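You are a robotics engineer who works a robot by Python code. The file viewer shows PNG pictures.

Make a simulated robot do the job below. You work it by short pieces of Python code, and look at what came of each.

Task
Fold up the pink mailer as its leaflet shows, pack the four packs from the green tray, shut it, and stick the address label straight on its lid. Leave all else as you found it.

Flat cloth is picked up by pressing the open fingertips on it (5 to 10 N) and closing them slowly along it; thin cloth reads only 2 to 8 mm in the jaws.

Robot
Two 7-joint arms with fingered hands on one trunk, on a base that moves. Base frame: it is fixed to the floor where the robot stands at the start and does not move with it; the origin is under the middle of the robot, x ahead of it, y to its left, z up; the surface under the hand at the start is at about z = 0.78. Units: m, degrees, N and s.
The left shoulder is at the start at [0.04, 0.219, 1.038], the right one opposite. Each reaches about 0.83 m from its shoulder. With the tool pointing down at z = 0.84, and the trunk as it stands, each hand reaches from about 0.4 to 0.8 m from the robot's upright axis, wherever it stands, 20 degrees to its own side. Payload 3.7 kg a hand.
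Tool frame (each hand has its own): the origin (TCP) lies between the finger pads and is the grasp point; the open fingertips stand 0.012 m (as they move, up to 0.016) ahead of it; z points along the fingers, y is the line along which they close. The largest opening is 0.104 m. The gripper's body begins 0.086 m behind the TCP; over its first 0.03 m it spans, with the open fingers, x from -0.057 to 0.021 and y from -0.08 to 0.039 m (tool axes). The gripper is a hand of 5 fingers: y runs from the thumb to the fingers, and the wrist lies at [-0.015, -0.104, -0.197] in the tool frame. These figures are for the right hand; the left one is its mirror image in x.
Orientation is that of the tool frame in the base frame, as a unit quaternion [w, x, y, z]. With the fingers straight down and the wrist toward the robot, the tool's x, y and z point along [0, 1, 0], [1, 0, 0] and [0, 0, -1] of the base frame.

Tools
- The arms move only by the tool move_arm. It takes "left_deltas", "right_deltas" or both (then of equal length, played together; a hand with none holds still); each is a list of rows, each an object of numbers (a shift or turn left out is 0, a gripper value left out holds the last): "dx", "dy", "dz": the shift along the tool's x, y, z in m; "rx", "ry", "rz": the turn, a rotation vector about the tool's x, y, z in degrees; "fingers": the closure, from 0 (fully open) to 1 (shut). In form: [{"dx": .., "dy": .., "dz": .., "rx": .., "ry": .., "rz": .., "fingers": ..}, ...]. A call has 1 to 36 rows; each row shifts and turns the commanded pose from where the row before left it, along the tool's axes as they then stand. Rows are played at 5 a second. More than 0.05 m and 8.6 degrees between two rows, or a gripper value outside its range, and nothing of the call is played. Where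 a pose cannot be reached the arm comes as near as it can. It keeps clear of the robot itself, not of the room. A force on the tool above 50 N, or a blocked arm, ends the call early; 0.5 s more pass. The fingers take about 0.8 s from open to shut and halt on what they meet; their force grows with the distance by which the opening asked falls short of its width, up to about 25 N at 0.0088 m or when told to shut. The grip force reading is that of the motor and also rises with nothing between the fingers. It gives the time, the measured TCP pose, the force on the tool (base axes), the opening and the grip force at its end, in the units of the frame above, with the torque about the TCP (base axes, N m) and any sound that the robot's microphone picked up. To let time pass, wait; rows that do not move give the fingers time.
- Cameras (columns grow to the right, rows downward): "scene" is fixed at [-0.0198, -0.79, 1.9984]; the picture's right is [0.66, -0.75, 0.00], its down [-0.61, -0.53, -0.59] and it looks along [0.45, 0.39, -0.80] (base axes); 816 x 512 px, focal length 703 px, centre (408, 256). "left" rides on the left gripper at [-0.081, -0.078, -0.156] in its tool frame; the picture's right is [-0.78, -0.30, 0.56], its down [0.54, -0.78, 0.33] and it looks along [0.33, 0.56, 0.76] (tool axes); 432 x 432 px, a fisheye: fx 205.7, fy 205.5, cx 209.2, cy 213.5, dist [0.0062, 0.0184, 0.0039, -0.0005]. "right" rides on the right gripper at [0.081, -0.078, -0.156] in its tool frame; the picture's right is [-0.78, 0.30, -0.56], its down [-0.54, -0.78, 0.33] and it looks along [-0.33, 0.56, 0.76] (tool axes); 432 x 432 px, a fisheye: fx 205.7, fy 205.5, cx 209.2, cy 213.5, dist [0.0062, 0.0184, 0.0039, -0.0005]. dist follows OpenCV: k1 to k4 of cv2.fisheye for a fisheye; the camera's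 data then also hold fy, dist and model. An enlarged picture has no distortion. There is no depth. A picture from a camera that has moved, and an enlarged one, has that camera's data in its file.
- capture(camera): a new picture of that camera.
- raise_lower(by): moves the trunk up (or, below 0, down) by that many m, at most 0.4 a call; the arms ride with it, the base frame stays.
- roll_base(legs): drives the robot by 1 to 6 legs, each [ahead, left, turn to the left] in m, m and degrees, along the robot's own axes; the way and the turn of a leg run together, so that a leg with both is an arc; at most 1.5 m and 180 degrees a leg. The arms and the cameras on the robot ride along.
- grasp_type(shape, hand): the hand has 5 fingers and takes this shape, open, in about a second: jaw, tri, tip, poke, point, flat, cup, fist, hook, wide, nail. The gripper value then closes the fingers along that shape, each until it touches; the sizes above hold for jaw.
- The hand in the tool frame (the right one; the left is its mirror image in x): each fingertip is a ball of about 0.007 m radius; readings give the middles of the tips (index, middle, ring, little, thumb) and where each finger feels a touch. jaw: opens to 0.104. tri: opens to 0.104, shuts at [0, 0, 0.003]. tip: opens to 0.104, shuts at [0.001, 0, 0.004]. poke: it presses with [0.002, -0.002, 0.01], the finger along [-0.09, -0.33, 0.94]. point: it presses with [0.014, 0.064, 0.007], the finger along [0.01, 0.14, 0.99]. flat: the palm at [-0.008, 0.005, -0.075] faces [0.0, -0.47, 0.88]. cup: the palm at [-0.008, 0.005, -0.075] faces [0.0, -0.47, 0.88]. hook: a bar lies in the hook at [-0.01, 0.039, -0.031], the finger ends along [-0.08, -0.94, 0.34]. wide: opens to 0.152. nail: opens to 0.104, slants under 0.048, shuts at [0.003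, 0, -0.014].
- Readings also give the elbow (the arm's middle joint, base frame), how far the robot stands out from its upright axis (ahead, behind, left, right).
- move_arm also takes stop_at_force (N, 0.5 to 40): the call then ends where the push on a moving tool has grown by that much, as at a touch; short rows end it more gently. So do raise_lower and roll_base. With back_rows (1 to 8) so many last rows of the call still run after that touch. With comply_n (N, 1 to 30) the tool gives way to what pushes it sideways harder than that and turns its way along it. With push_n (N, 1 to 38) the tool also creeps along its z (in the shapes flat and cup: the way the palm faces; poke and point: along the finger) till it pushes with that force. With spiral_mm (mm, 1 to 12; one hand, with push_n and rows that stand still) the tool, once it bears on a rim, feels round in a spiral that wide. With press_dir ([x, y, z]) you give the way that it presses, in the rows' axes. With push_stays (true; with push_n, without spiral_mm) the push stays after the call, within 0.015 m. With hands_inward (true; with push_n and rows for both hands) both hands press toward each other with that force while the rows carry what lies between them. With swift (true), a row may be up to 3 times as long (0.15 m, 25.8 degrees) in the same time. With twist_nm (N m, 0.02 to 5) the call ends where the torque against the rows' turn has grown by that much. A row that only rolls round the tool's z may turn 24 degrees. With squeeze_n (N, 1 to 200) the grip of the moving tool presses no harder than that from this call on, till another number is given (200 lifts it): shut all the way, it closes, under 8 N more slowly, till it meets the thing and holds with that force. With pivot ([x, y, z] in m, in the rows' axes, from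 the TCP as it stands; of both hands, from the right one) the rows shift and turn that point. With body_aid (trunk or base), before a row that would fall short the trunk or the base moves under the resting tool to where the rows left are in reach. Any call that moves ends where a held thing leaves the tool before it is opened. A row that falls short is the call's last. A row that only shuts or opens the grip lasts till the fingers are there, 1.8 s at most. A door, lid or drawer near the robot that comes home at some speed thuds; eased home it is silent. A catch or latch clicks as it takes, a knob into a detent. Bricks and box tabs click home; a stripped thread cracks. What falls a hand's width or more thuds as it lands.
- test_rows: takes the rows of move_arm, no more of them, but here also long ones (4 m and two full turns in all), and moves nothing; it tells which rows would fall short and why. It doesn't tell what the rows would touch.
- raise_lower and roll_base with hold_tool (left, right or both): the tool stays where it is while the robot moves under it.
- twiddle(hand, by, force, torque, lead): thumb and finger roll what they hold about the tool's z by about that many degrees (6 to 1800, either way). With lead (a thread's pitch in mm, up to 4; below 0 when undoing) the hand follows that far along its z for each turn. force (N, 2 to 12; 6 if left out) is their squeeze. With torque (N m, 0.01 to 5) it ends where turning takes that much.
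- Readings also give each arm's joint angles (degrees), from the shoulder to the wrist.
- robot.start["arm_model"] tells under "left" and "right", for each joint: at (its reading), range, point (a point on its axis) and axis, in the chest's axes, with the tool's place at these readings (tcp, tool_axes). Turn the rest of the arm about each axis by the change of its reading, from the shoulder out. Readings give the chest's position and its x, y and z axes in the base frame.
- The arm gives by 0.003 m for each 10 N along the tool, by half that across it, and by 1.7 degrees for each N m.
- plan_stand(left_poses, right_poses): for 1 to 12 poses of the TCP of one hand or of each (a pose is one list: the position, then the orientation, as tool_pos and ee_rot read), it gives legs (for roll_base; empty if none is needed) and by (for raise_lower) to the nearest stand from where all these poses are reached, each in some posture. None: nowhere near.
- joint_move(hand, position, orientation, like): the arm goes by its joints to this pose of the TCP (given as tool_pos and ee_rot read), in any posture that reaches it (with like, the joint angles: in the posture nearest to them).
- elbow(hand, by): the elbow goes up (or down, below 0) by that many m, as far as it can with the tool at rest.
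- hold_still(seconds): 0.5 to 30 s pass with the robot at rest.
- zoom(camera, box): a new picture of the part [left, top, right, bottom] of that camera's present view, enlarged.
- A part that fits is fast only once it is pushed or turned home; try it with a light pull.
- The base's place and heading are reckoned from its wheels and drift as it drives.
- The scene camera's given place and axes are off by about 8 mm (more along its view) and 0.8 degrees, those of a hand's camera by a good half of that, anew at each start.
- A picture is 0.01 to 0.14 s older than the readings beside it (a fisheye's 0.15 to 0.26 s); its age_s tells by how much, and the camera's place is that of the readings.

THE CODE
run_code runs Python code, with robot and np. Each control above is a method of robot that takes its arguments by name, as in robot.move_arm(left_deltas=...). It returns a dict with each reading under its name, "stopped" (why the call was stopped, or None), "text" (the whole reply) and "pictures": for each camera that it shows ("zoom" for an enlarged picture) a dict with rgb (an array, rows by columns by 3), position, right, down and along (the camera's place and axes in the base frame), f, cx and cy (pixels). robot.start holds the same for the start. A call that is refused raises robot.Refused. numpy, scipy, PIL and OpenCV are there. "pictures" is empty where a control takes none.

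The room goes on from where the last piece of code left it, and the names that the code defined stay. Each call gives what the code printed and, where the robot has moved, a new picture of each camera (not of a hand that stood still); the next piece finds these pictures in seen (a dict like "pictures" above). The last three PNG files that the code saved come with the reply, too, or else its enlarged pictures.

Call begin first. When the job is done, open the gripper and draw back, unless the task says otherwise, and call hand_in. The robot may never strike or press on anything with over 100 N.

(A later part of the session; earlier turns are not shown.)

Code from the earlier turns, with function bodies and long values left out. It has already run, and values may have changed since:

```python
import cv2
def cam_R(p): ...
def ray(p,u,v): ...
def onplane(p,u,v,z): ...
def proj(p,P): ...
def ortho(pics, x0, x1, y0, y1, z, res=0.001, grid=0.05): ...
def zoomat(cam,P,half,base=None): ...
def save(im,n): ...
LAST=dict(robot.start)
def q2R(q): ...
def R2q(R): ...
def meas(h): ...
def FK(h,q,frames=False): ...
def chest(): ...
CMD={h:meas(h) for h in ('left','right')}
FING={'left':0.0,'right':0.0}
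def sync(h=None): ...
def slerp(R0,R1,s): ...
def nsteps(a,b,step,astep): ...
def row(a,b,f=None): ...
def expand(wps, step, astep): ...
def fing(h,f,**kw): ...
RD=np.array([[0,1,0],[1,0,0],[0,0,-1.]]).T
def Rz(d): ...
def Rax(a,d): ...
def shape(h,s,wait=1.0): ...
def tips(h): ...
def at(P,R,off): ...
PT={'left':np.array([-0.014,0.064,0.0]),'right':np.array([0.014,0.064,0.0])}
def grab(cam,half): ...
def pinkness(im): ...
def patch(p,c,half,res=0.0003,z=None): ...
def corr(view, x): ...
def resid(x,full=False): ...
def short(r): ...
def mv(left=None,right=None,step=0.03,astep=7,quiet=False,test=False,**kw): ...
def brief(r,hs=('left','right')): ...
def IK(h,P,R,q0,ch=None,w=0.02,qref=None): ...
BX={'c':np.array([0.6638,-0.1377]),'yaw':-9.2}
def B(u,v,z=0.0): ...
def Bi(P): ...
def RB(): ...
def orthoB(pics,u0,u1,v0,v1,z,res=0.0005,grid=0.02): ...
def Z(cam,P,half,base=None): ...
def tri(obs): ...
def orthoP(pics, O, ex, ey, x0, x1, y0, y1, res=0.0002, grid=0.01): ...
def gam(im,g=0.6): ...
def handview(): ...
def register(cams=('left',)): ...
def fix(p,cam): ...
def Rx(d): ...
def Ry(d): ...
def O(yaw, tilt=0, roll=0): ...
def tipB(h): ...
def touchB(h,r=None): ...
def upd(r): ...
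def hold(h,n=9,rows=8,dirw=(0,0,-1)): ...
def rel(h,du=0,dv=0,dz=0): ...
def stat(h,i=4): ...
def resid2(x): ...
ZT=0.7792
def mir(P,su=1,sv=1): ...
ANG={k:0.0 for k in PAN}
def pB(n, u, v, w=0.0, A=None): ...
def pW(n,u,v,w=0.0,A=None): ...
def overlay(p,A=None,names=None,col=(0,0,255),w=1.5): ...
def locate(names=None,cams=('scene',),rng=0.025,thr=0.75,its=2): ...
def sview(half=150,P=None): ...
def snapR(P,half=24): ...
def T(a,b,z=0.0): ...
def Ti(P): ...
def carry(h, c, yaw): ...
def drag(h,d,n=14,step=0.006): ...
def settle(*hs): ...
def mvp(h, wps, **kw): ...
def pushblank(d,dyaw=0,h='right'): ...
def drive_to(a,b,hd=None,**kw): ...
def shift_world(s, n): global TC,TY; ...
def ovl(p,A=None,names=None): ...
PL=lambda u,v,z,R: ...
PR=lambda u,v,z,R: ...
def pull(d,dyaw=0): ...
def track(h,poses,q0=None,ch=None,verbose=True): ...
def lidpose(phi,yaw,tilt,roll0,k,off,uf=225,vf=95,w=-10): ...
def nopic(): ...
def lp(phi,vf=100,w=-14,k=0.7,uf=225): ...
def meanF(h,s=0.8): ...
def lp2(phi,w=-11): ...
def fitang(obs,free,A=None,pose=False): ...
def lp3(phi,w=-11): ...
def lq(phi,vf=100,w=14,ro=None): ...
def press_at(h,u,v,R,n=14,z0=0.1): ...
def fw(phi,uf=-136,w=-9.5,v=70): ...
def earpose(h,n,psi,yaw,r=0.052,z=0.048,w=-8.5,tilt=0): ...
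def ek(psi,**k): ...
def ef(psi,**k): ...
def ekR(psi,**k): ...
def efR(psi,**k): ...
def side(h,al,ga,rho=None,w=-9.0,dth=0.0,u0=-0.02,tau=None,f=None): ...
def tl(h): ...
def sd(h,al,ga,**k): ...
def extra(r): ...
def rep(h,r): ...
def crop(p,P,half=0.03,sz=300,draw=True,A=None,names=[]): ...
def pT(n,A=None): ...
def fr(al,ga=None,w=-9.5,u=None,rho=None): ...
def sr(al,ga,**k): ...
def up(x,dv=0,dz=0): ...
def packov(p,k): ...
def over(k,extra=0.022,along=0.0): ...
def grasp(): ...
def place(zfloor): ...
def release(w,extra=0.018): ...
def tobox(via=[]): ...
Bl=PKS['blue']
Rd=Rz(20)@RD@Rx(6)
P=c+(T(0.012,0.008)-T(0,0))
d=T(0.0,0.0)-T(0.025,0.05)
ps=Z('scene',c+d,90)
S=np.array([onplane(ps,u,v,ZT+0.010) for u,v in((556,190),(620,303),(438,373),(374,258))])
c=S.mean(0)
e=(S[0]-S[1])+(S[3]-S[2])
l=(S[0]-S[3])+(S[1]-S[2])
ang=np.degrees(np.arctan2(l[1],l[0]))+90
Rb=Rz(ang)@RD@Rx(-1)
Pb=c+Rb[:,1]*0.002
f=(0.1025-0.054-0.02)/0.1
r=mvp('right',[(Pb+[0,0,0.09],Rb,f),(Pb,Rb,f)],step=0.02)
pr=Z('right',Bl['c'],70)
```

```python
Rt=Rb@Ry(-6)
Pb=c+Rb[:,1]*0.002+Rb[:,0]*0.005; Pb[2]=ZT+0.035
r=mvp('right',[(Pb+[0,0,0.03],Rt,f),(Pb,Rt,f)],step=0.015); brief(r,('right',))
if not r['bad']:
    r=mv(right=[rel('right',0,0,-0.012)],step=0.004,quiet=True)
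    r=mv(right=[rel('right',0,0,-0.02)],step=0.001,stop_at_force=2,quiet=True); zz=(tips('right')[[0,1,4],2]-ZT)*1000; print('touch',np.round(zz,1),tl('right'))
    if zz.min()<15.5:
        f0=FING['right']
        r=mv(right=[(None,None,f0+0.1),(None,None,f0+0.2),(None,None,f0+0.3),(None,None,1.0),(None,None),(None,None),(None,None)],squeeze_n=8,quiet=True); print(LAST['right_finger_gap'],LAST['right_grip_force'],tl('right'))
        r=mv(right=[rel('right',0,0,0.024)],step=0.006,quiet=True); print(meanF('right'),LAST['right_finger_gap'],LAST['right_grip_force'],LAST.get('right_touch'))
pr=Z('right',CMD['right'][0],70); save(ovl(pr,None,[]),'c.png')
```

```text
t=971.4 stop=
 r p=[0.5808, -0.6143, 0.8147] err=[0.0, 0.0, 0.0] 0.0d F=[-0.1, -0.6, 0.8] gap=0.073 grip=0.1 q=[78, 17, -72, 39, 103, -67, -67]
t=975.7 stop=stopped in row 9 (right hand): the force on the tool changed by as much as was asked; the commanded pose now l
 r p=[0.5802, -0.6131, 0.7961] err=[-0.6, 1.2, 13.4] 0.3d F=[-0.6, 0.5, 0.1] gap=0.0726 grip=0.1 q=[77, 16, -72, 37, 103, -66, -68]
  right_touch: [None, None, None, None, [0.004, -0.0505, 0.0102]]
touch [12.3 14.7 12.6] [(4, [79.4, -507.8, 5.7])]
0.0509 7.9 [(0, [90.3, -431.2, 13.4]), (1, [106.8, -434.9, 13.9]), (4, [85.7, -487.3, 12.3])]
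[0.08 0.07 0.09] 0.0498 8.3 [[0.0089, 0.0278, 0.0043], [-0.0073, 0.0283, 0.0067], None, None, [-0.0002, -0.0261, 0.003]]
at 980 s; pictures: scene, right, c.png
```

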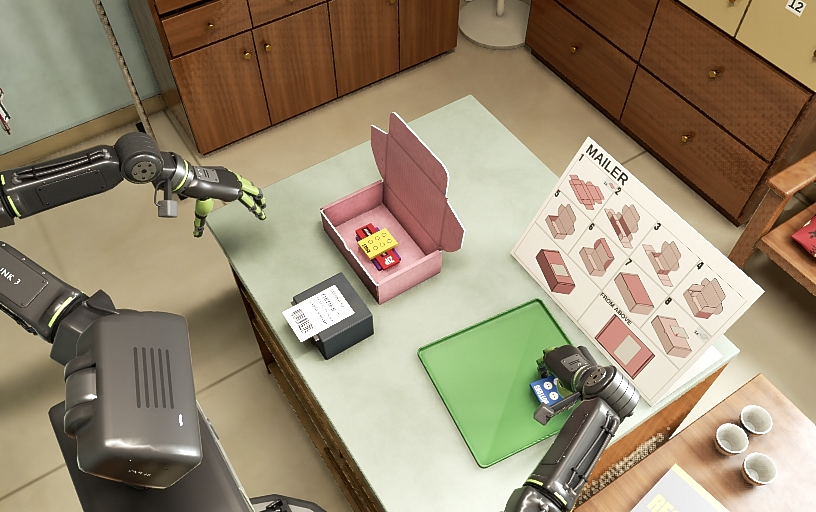

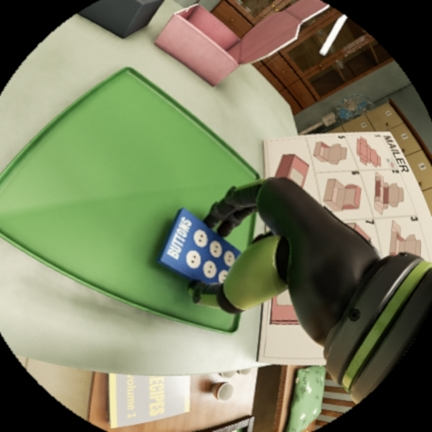

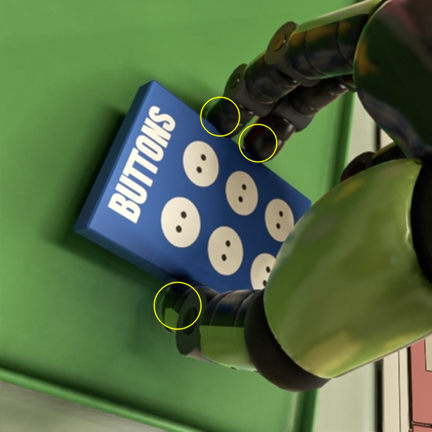

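```python
P=CMD['right'][0].copy(); P[2]=ZT+0.13
R=O(0,1)@Ry(-6)
r=mv(right=[(P+(T(-0.02,0)-T(0,0)),None),(T(0.245,0.82,0.14),R)],step=0.022,quiet=True)
r=drive_to(-0.275,0.34)
r=mv(right=[(B(-0.025,-0.02,0.135),R)],step=0.022,quiet=True)
r=mvp('right',[(B(-0.008,0.004,0.11),R)],step=0.015); brief(r,('right',))
pr=Z('right',B(0,0,0.05),100); save(ovl(pr,None,['F','K','SL','SR']),'c.png')
ps=Z('scene',B(0,0,0.1),140); save(ovl(ps,None,['F','K','SL','SR','rL','rR','lid']),'b.png')
pl=Z('left',B(0,0,0.1),60); save(ovl(pl,None,['F','K','SL','SR','rL','rR','lid']),'a.png')
```

```text
base [0.0607, -0.05, -15.1] [-0.275  0.343] None
t=990.3 stop=
 r p=[0.6029, -0.1416, 0.8894] err=[-0.1, -1.8, 0.2] 0.4d F=[-0.6, 0.4, 0.2] gap=0.0481 grip=7.6 q=[90, 4, -87, 82, 51, -89, 75]
  right_touch: [[0.0094, 0.0288, 0.0036], [-0.007, 0.0291, 0.0102], None, None, [0.0, -0.0263, 0.0034]]
at 990 s; pictures: scene, right, left, c.png, b.png, a.png
```

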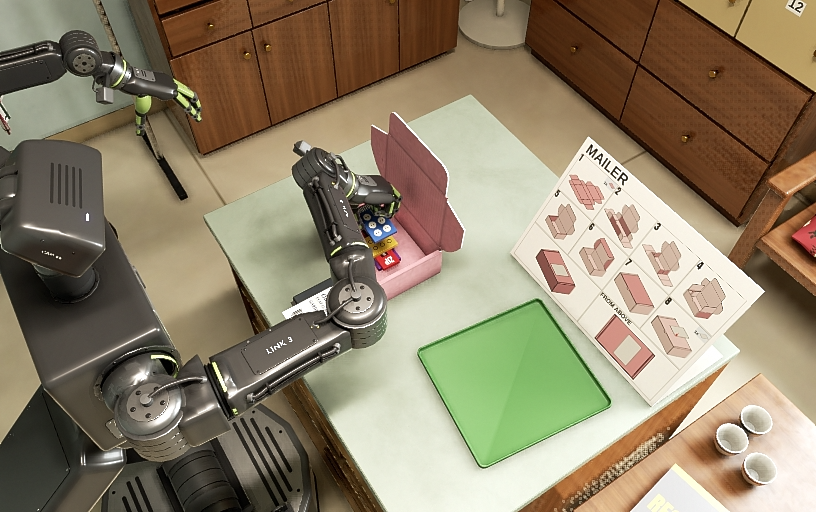

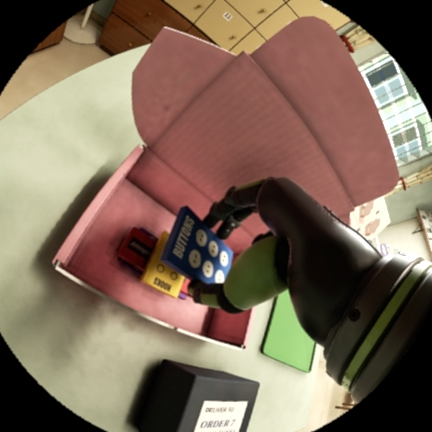

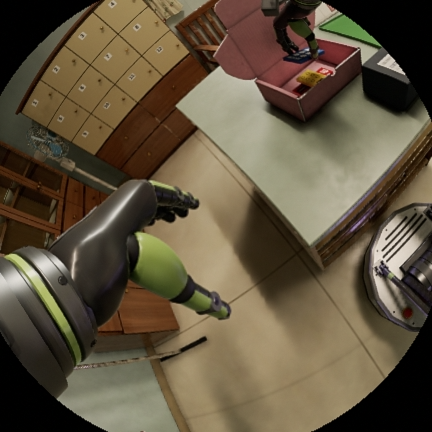

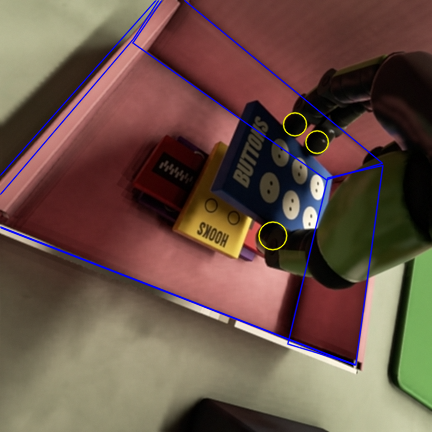

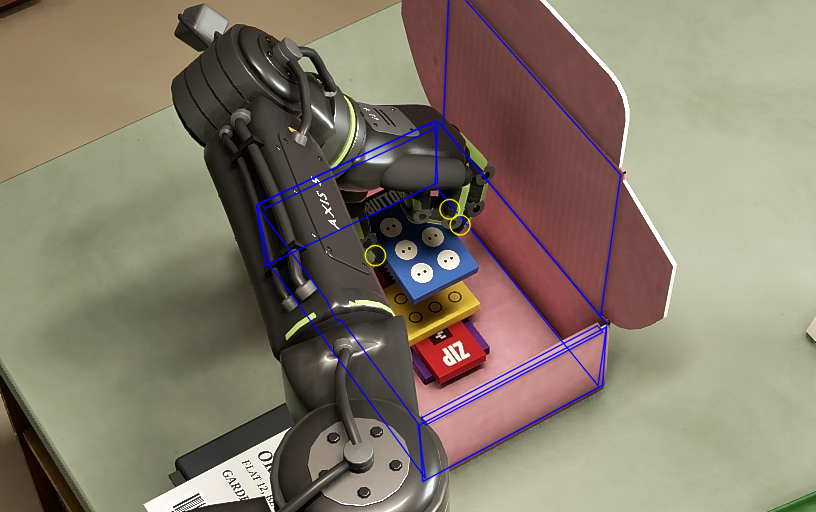

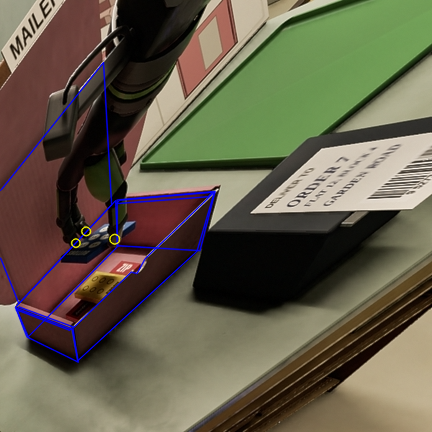

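```python
r=mv(right=[(B(-0.008,0.002,0.06),None)],step=0.012,quiet=True)
r=mv(right=[rel('right',0,0,-0.025)],step=0.0015,stop_at_force=1.8,quiet=True); print('touch',np.round((tips('right')[[0,1,4],2]-ZT)*1000,1),tl('right'),LAST['right_finger_gap'])
pr=Z('right',B(0,0,0.03),70); save(ovl(pr,None,[]),'c.png')
```

```text
t=994.5 stop=stopped in row 11 (right hand): the force on the tool changed by as much as was asked; the commanded pose now 
 r p=[0.6029, -0.1432, 0.827] err=[0.4, -1.4, 12.8] 0.4d F=[0.7, -0.5, 3.5] gap=0.0448 grip=8.2 q=[84, 4, -90, 82, 46, -86, 78]
  right_touch: [[0.009, 0.0289, 0.01], [-0.0047, 0.0313, 0.0125], None, None, [-0.001, -0.0242, 0.0037]]
touch [43.6 45.5 45.1] [(0, [22.0, 8.4, 37.5]), (1, [24.3, -5.5, 36.5]), (4, [-31.3, -0.5, 43.7])] 0.0448
at 995 s; pictures: scene, right, c.png
```

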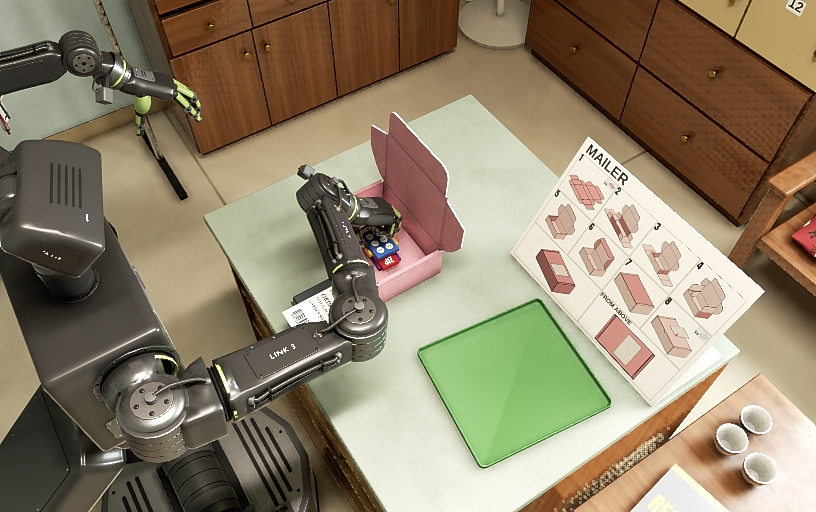

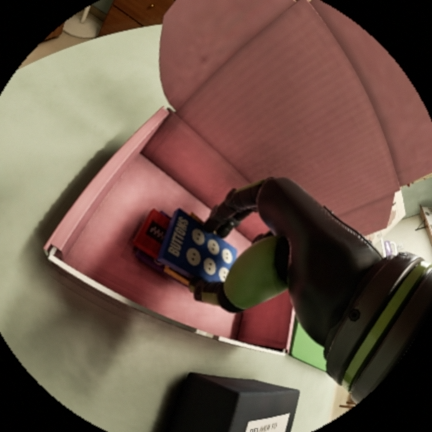

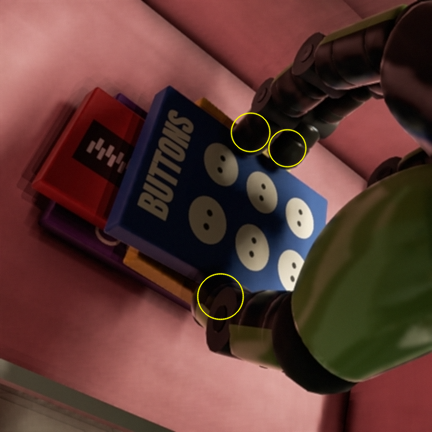

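```python
r=mv(right=[(None,None,0.56),(None,None),(None,None,0.5),(None,None),(None,None,0.45),(None,None),(None,None,0.4)],quiet=True); extra(r)
release(0.054,0.018)
r=mv(right=[(B(-0.05,-0.05,0.16),O(0,1))],quiet=True,squeeze_n=200)
pr=Z('right',B(0,0,0.03),90); save(ovl(pr,None,[]),'c.png')
pl=Z('left',B(0,0,0.05),45); save(ovl(pl,None,[]),'a.png')
```

```text
0.0712 []
at 1001 s; pictures: scene, right, c.png, a.png
```

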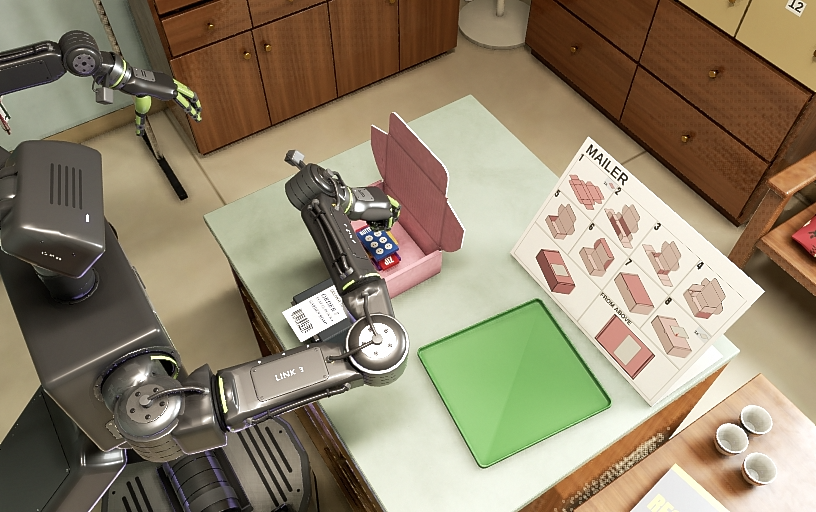

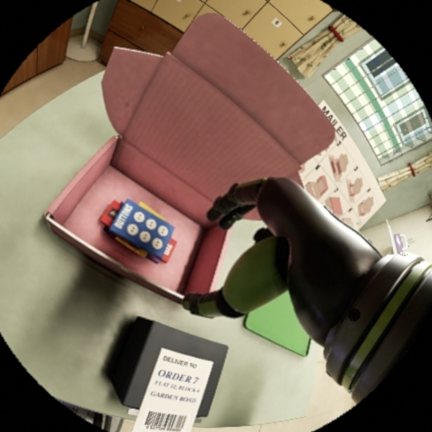

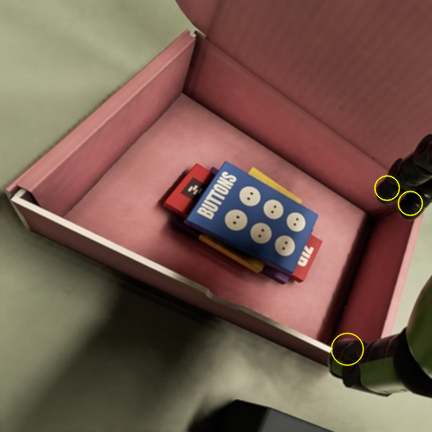

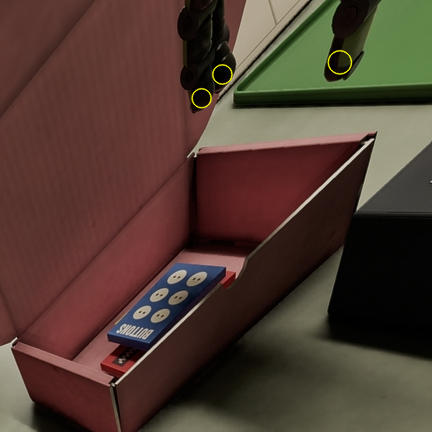

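```python
r=mv(right=[(B(-0.07,-0.17,0.19),O(35,10),0.0)],quiet=True)
r=drive_to(-0.275,0.30)
r=mv(left=[(B(-0.07,0.17,0.19),O(-35,10))],right=[(B(-0.07,-0.17,0.19),O(35,10))],step=0.03)
settle('left','right')
pl=Z('left',B(0,0,0.05),85); save(ovl(pl,None,['F','K','SL','SR','rL','rR','lid']),'a.png')
pr=Z('right',B(0,0,0.05),85); save(ovl(pr,None,['F','K','SL','SR','rL','rR','lid']),'c.png')
pl2=Z('left',B(0,-0.11,0.04),40); save(gam(pl2['rgb'],0.7) if True else pl2['rgb'],'b.png')
```

```text
base [0.0687, -0.0059, -15.2] [-0.278  0.299] None
t=1008.5 stop=
 l p=[0.5854, 0.0365, 0.9684] err=[-0.6, -0.0, -0.8] 0.2d F=[0.3, -0.3, -0.6] gap=0.1014 grip=0.0 q=[58, 49, -32, 118, 69, -83, 17]
 r p=[0.4986, -0.294, 0.9695] err=[0.5, -2.1, 0.3] 0.5d F=[-1.0, -0.1, -0.5] gap=0.1034 grip=0.1 q=[85, 59, -68, 117, 77, -64, 25]
at 1009 s; pictures: scene, right, left, a.png, c.png, b.png
```

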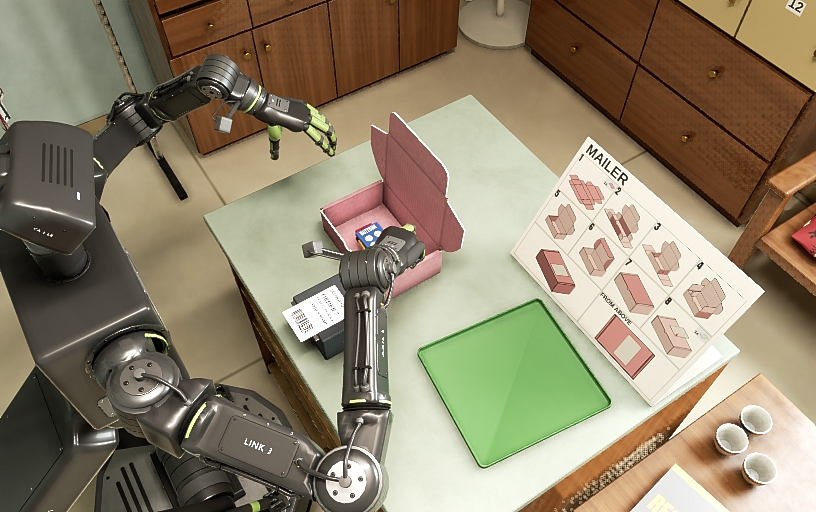

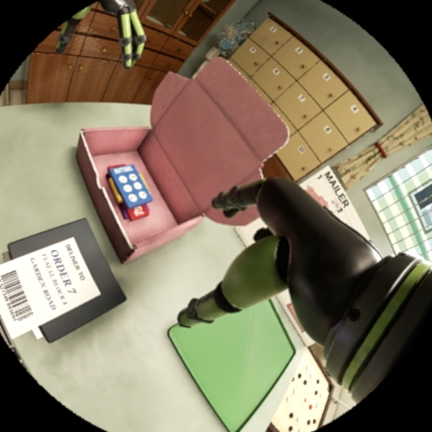

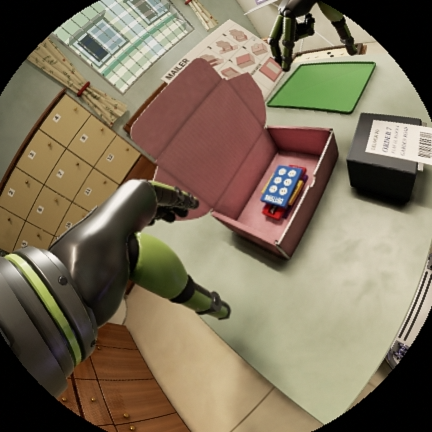

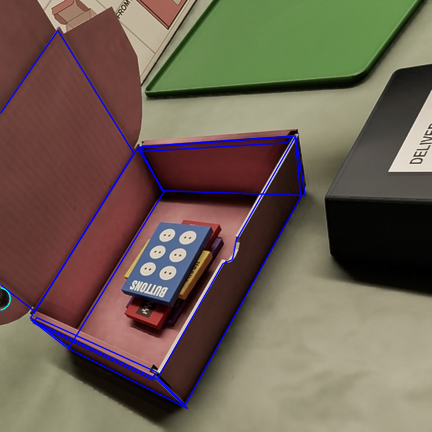

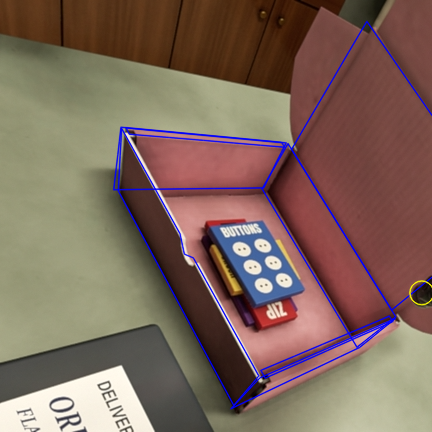

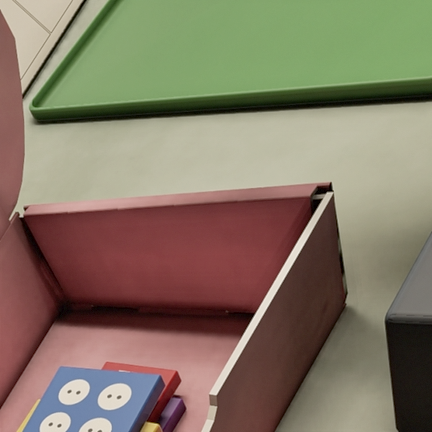

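```python
def up(im,k=2): return cv2.resize(im,None,fx=k,fy=k,interpolation=cv2.INTER_CUBIC)
a=Z('left',B(-0.05,-0.11,0.04),24); b=Z('right',B(-0.06,-0.11,0.05),30); c_=Z('right',B(-0.0,0.11,0.04),36); d=Z('left',B(-0.06,0.11,0.05),30)
save(np.vstack([np.hstack([gam(a['rgb'],0.7),gam(b['rgb'],0.7)]),np.hstack([gam(c_['rgb'],0.7),gam(d['rgb'],0.7)])]),'a.png')
ps=Z('scene',B(0,0.05,0.05),68); save(ps['rgb'],'b.png')
```

```text
at 1009 s; pictures: a.png, b.png
```

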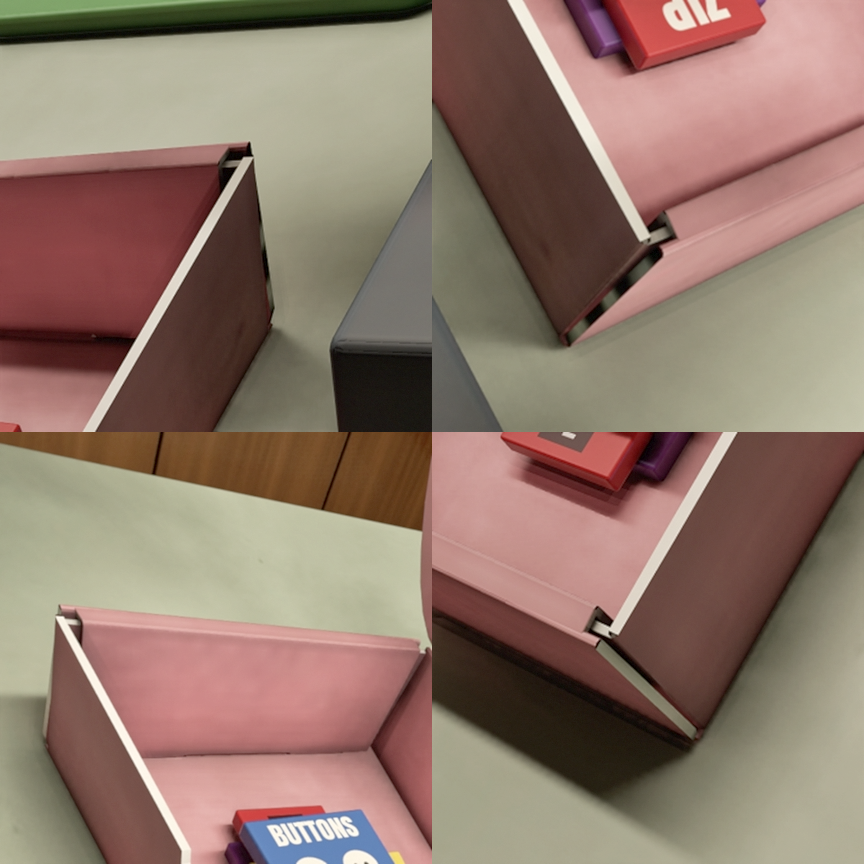

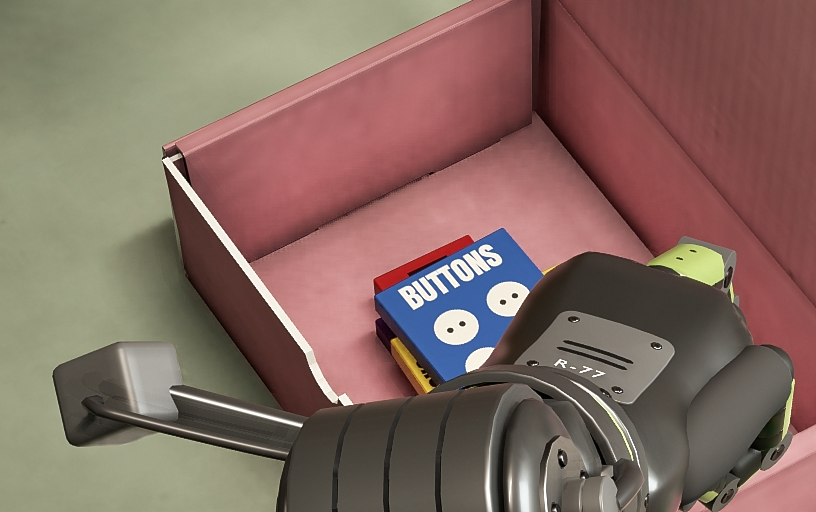

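```python
obs=[(a,'F',-146,-112.5,0,247,156),(b,'F',-146,-112.5,0,215,240),(c_,'F',-146,112.5,0,60,185),(d,'F',-146,112.5,0,182,200),
     (d,'base',-75,116,-1.5,265,309),(b,'base',-75,-116,-1.5,135,346),(a,'base',-75,-116,-1.5,271,328)]
old=(BX['c'].copy(),BX['yaw'])
A=fitang(obs,['F'],pose=True)
print(np.round(tri([(a,247,156),(b,215,240)]),4) if False else '')
pl=Z('left',B(0.08,0,0.17),100); pr=Z('right',B(0.08,0,0.17),100)
save(up(np.hstack([ovl(pl,A,['K','lid','tuck','wL','wR']),ovl(pr,A,['K','lid','tuck','wL','wR'])])),'a.png')
```

```text
{'F': np.float64(87.1)} res [0.6, -0.3, 0.0, -1.0, 0.3, -0.8, 0.1, -0.2, 0.6, -0.5, -0.1, -0.2, -0.2, -0.4] (array([ 0.6114, -0.1509]), np.float64(-15.39))

at 1009 s; pictures: a.png
```

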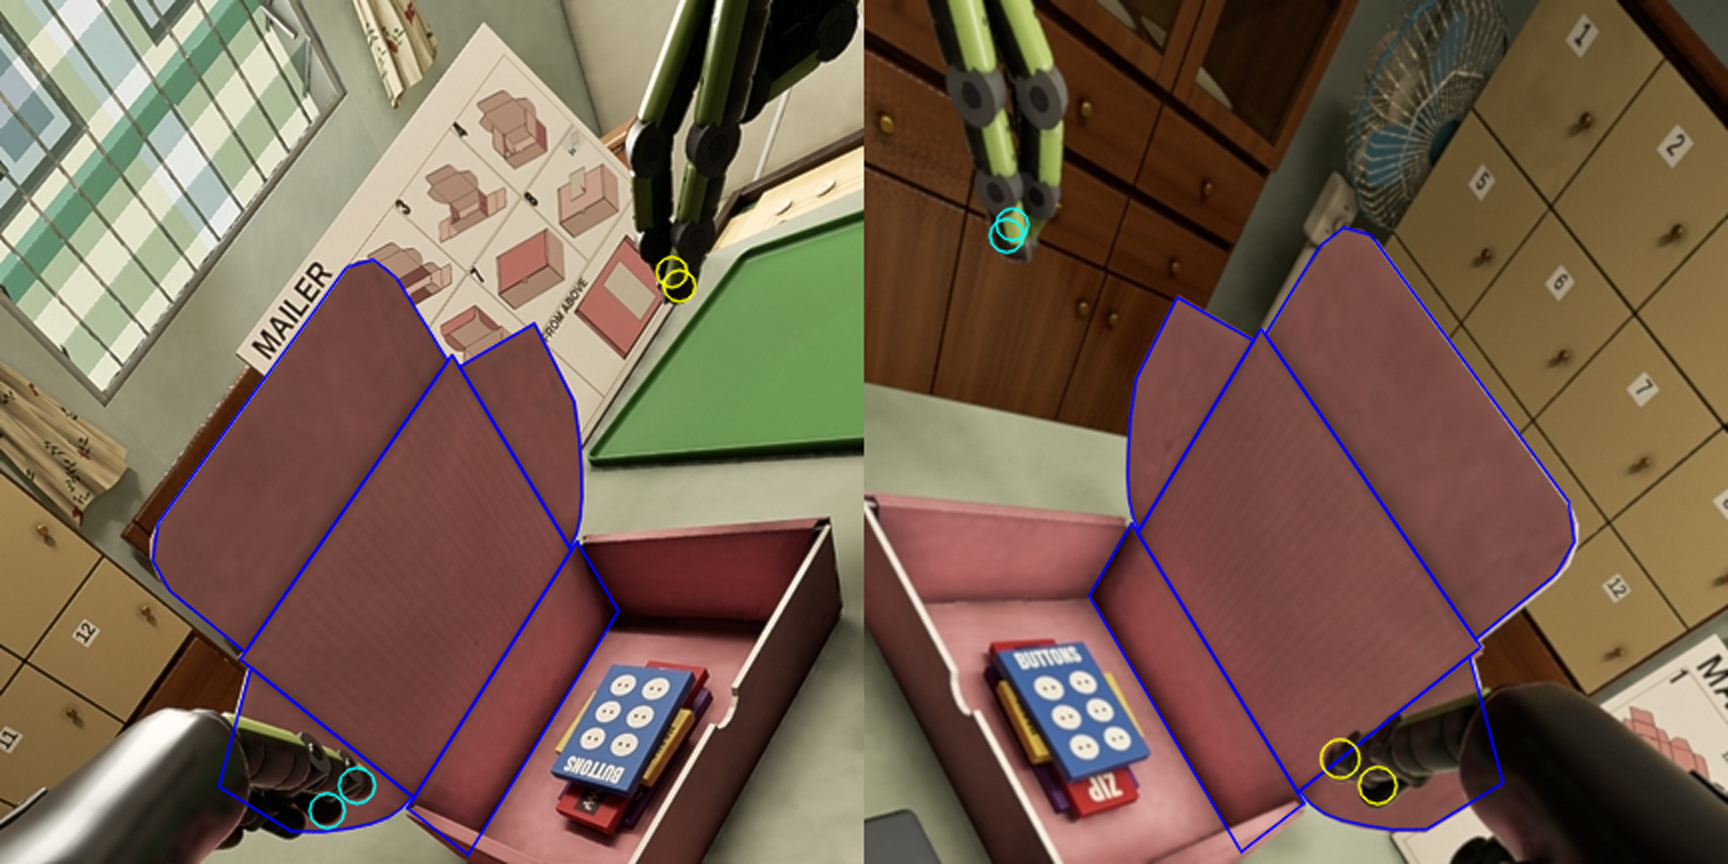

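```python
new=(BX['c'].copy(),BX['yaw']); shift_world(old,new); ANG.update(A)
print(np.round(Ti(BX['c']),3))
upd(robot.raise_lower(by=0.07)); sync()
shape('right','jaw',0); shape('left','point',1.0)
def wingtip(n,th,sg,s=106,w=50,off=8.5):
    A=dict(ANG); A[n]=th; return pW(n,146+s,sg*(104.5+w),-off,A)
Rh=O(0,-3.5); Ph=pW('tuck',301,45,0)
print(np.round(Bi(Ph),3),LAST['chest position'])
pathH=[(B(-0.04,0.0,0.33),O(0,20)),(Ph+[0,0,0.085],O(0,8)),(Ph+[0,0,0.04],Rh),(Ph,Rh)]
track('right',pathH);
Rp=O(-57,25)
pathP=[(at(wingtip('wL',0,1,106,95,14)+[0,0,0.03],Rp,PT['left']),Rp)]+[(at(wingtip('wL',th,1),Rp,PT['left']),Rp) for th in (0,30,60,90,125)]
track('left',pathP);
mv(right=pathH,test=True); mv(left=pathP,test=True); nopic()
```

```text
[0.28  0.299]
[0.089 0.045 0.228] [0.0728, -0.0104, 1.1406]
[106  19 -85 107  51 -93  86] err 0 mm 0 d elbow [-0.22 -0.31  0.45] wrist [-0.21 -0.01  0.48]
[ 98  -1 -76  57  52 -81  57] err 0 mm 0 d elbow [-0.2  -0.2   0.41] wrist [-0.04  0.03  0.49]
[ 96  -6 -73  42  57 -82  47] err 0 mm 0 d elbow [-0.21 -0.17  0.4 ] wrist [-0.    0.03  0.47]
[ 91  -5 -74  46  54 -80  50] err 0 mm 0 d elbow [-0.2  -0.18  0.37] wrist [-0.    0.03  0.43]
[ 58  35 -22  58  92 -74 -58] err 0 mm 0 d elbow [-0.29  0.39  0.23] wrist [-0.    0.41  0.32]
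[ 52  32 -24  65  89 -69 -54] err 0 mm 0 d elbow [-0.29  0.38  0.21] wrist [-0.01  0.37  0.29]
[ 48  36 -23  74  90 -67 -49] err 0 mm 0 d elbow [-0.31  0.39  0.2 ] wrist [-0.04  0.37  0.29]
[ 44  39 -24  82  90 -65 -44] err 0 mm 0 d elbow [-0.33  0.41  0.19] wrist [-0.06  0.35  0.29]
[ 44  39 -27  87  88 -61 -39] err 0 mm 0 d elbow [-0.33  0.41  0.19] wrist [-0.07  0.33  0.29]
[ 46  37 -31  88  85 -59 -36] err 0 mm 0 d elbow [-0.32  0.4   0.19] wrist [-0.06  0.3   0.29]
every row is in reach
right fingertips at the last pose, as now bent (base frame): [[0.767, -0.142, 1.003], [0.763, -0.157, 1.002], [0.759, -0.175, 1.005], [0.752, -0.187, 1.024], [0.652, -0.116, 1.01]]
every row is in reach
left fingertips at the last pose, as now bent (base frame): [[0.671, -0.08, 0.961], [0.667, 0.01, 0.983], [0.68, 0.019, 0.987], [0.691, 0.025, 0.991], [0.655, -0.044, 0.972]]
at 1014 s; pictures: scene, right, left
```

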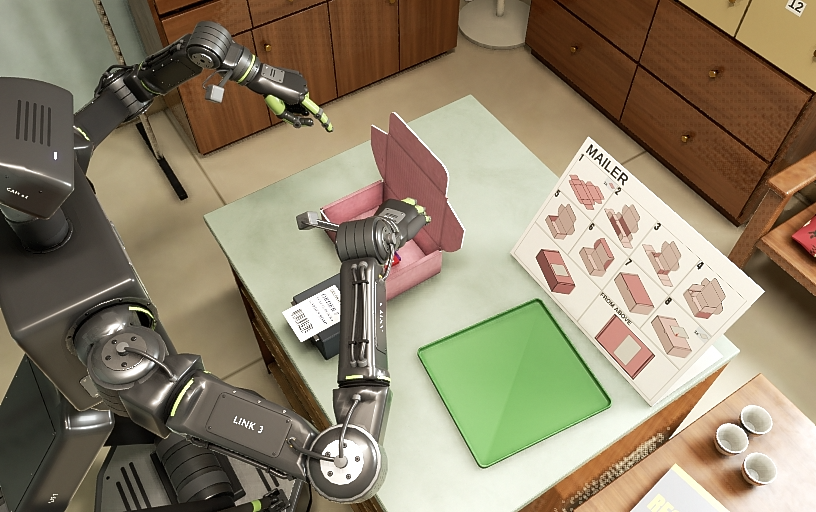

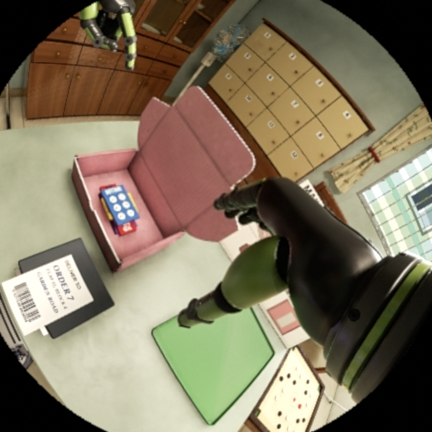

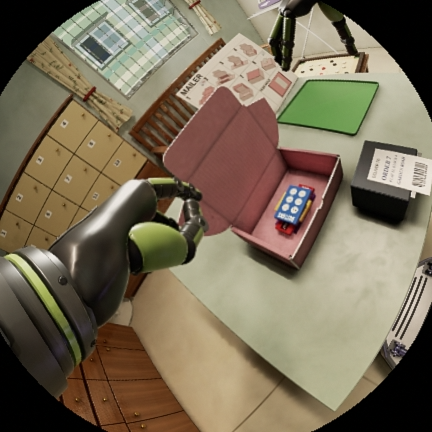

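```python
r=mvp('left',[(at(B(0.03,0.23,0.27),Rp,PT['left']),Rp),(at(wingtip('wL',0,1,106,100,14)+[0,0,0.03],Rp,PT['left']),Rp)],step=0.03)
r=mvp('right',[(p_,R_,0.35) for p_,R_ in pathH[:3]],step=0.025)
r=mv(right=[(Ph,Rh,0.55)],step=0.005,stop_at_force=3)
pl=Z('left',Ph,70); pr=Z('right',Ph,90)
save(up(np.hstack([ovl(pl,None,['K','lid','tuck','wL','wR']),ovl(pr,None,['K','lid','tuck','wL','wR'])])),'a.png')
```

```text
t=1024.8 stop=
 r p=[0.7087, -0.131, 1.0068] err=[0.1, -0.0, 0.0] 0.2d F=[-0.2, 0.4, 0.6] gap=0.0457 grip=0.0 q=[95, -4, -83, 48, 63, -77, 53]
at 1025 s; pictures: scene, right, left, a.png
```

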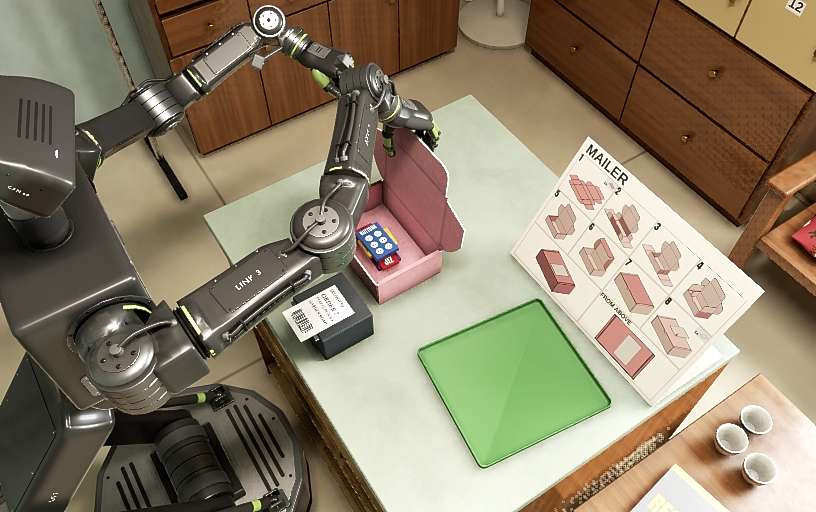

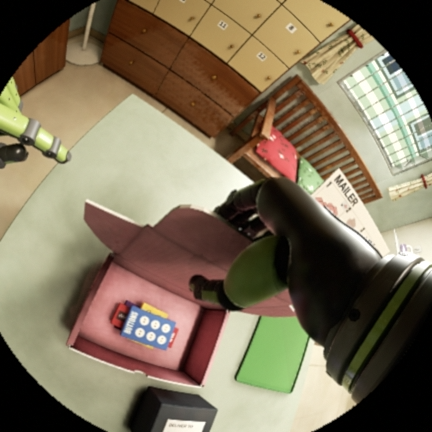

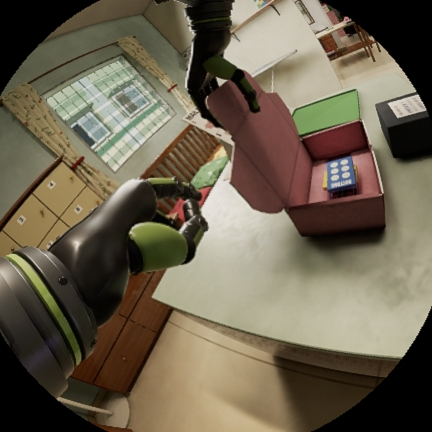

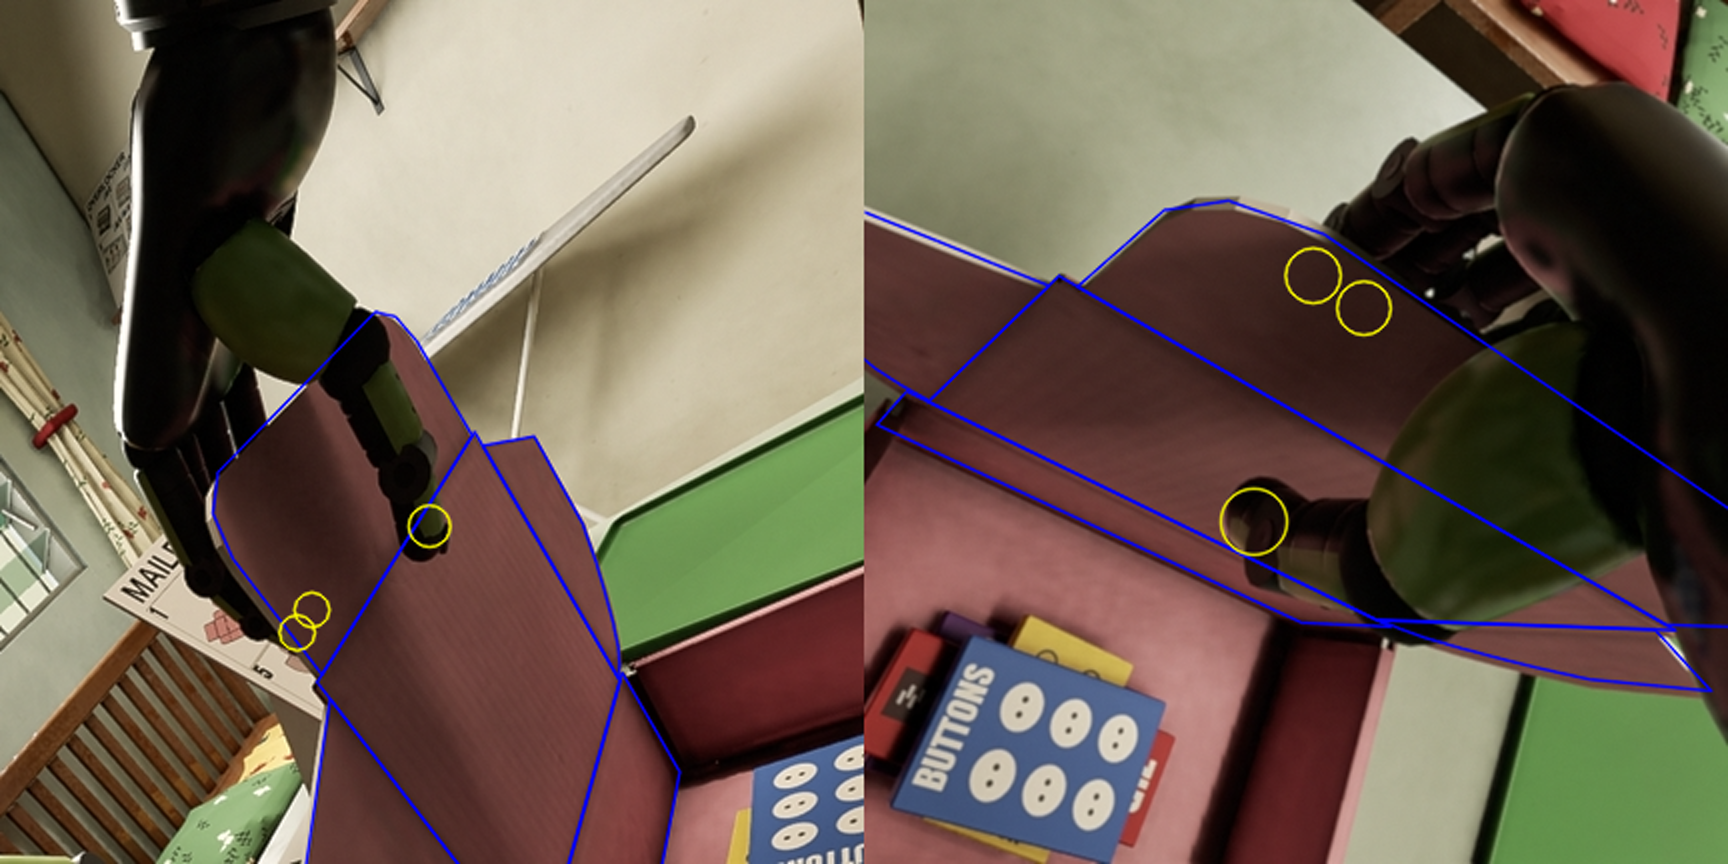

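```python
def fB(h): return np.round(np.array(LAST[h+'_ft_force'])@RB(),1).tolist()
r=mv(right=[(None,None,0.7),(None,None,0.8),(None,None,0.88),(None,None,0.94),(None,None,1.0),(None,None),(None,None),(None,None)],quiet=True,squeeze_n=200)
print(LAST['right_finger_gap'],LAST['right_grip_force'],tl('right'),fB('right'))
r=mv(right=[rel('right',0,0,-0.0015),(None,None),(None,None)],quiet=True); print(fB('right'))
r=mv(left=[(at(wingtip('wL',0,1,106,75,14),Rp,PT['left']),Rp),(at(wingtip('wL',0,1,106,50,13),Rp,PT['left']),Rp)],step=0.006,stop_at_force=2,quiet=True); stat('left',0)
pl=Z('left',B(0.08,0.1,0.17),80); pr=Z('right',B(0.08,0.1,0.17),70)
save(up(np.hstack([ovl(pl,None,['K','lid','tuck','wL','wR']),ovl(pr,None,['K','lid','tuck','wL','wR'])])),'a.png')
```

```text
0.0058 24.4 [(0, [92.5, 52.6, 224.5]), (1, [91.7, 33.5, 225.8]), (2, [90.1, 18.1, 228.6]), (4, [89.7, 45.7, 226.2])] [-0.1, 0.5, 0.5]
[-0.2, -0.1, 2.3]
t=1031.7 stop=stopped in row 11 (left hand): the force on the tool changed by as much as was asked; the commanded pose now l
 l p=[0.7492, 0.0451, 0.9307] err=[6.1, 13.6, 0.7] 0.5d F=[1.1, 0.3, 0.1] gap=0.0959 grip=0.0 q=[54, 34, -25, 61, 92, -69, -57]
  left_touch: [[-0.0187, 0.0678, 0.0001], None, None, None, None]
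  right_touch: [[0.004, 0.0041, 0.0033], [-0.0113, 0.003, 0.0025], [-0.0274, 0.0004, -0.0001], None, [-0.0016, 0.0018, 0.0008]]
l tip [99.7, 170.7, 178.1] F [1.0, 0.6, 0.1] touch [(0, [98.8, 164.0, 180.5])]
at 1032 s; pictures: scene, right, left, a.png
```

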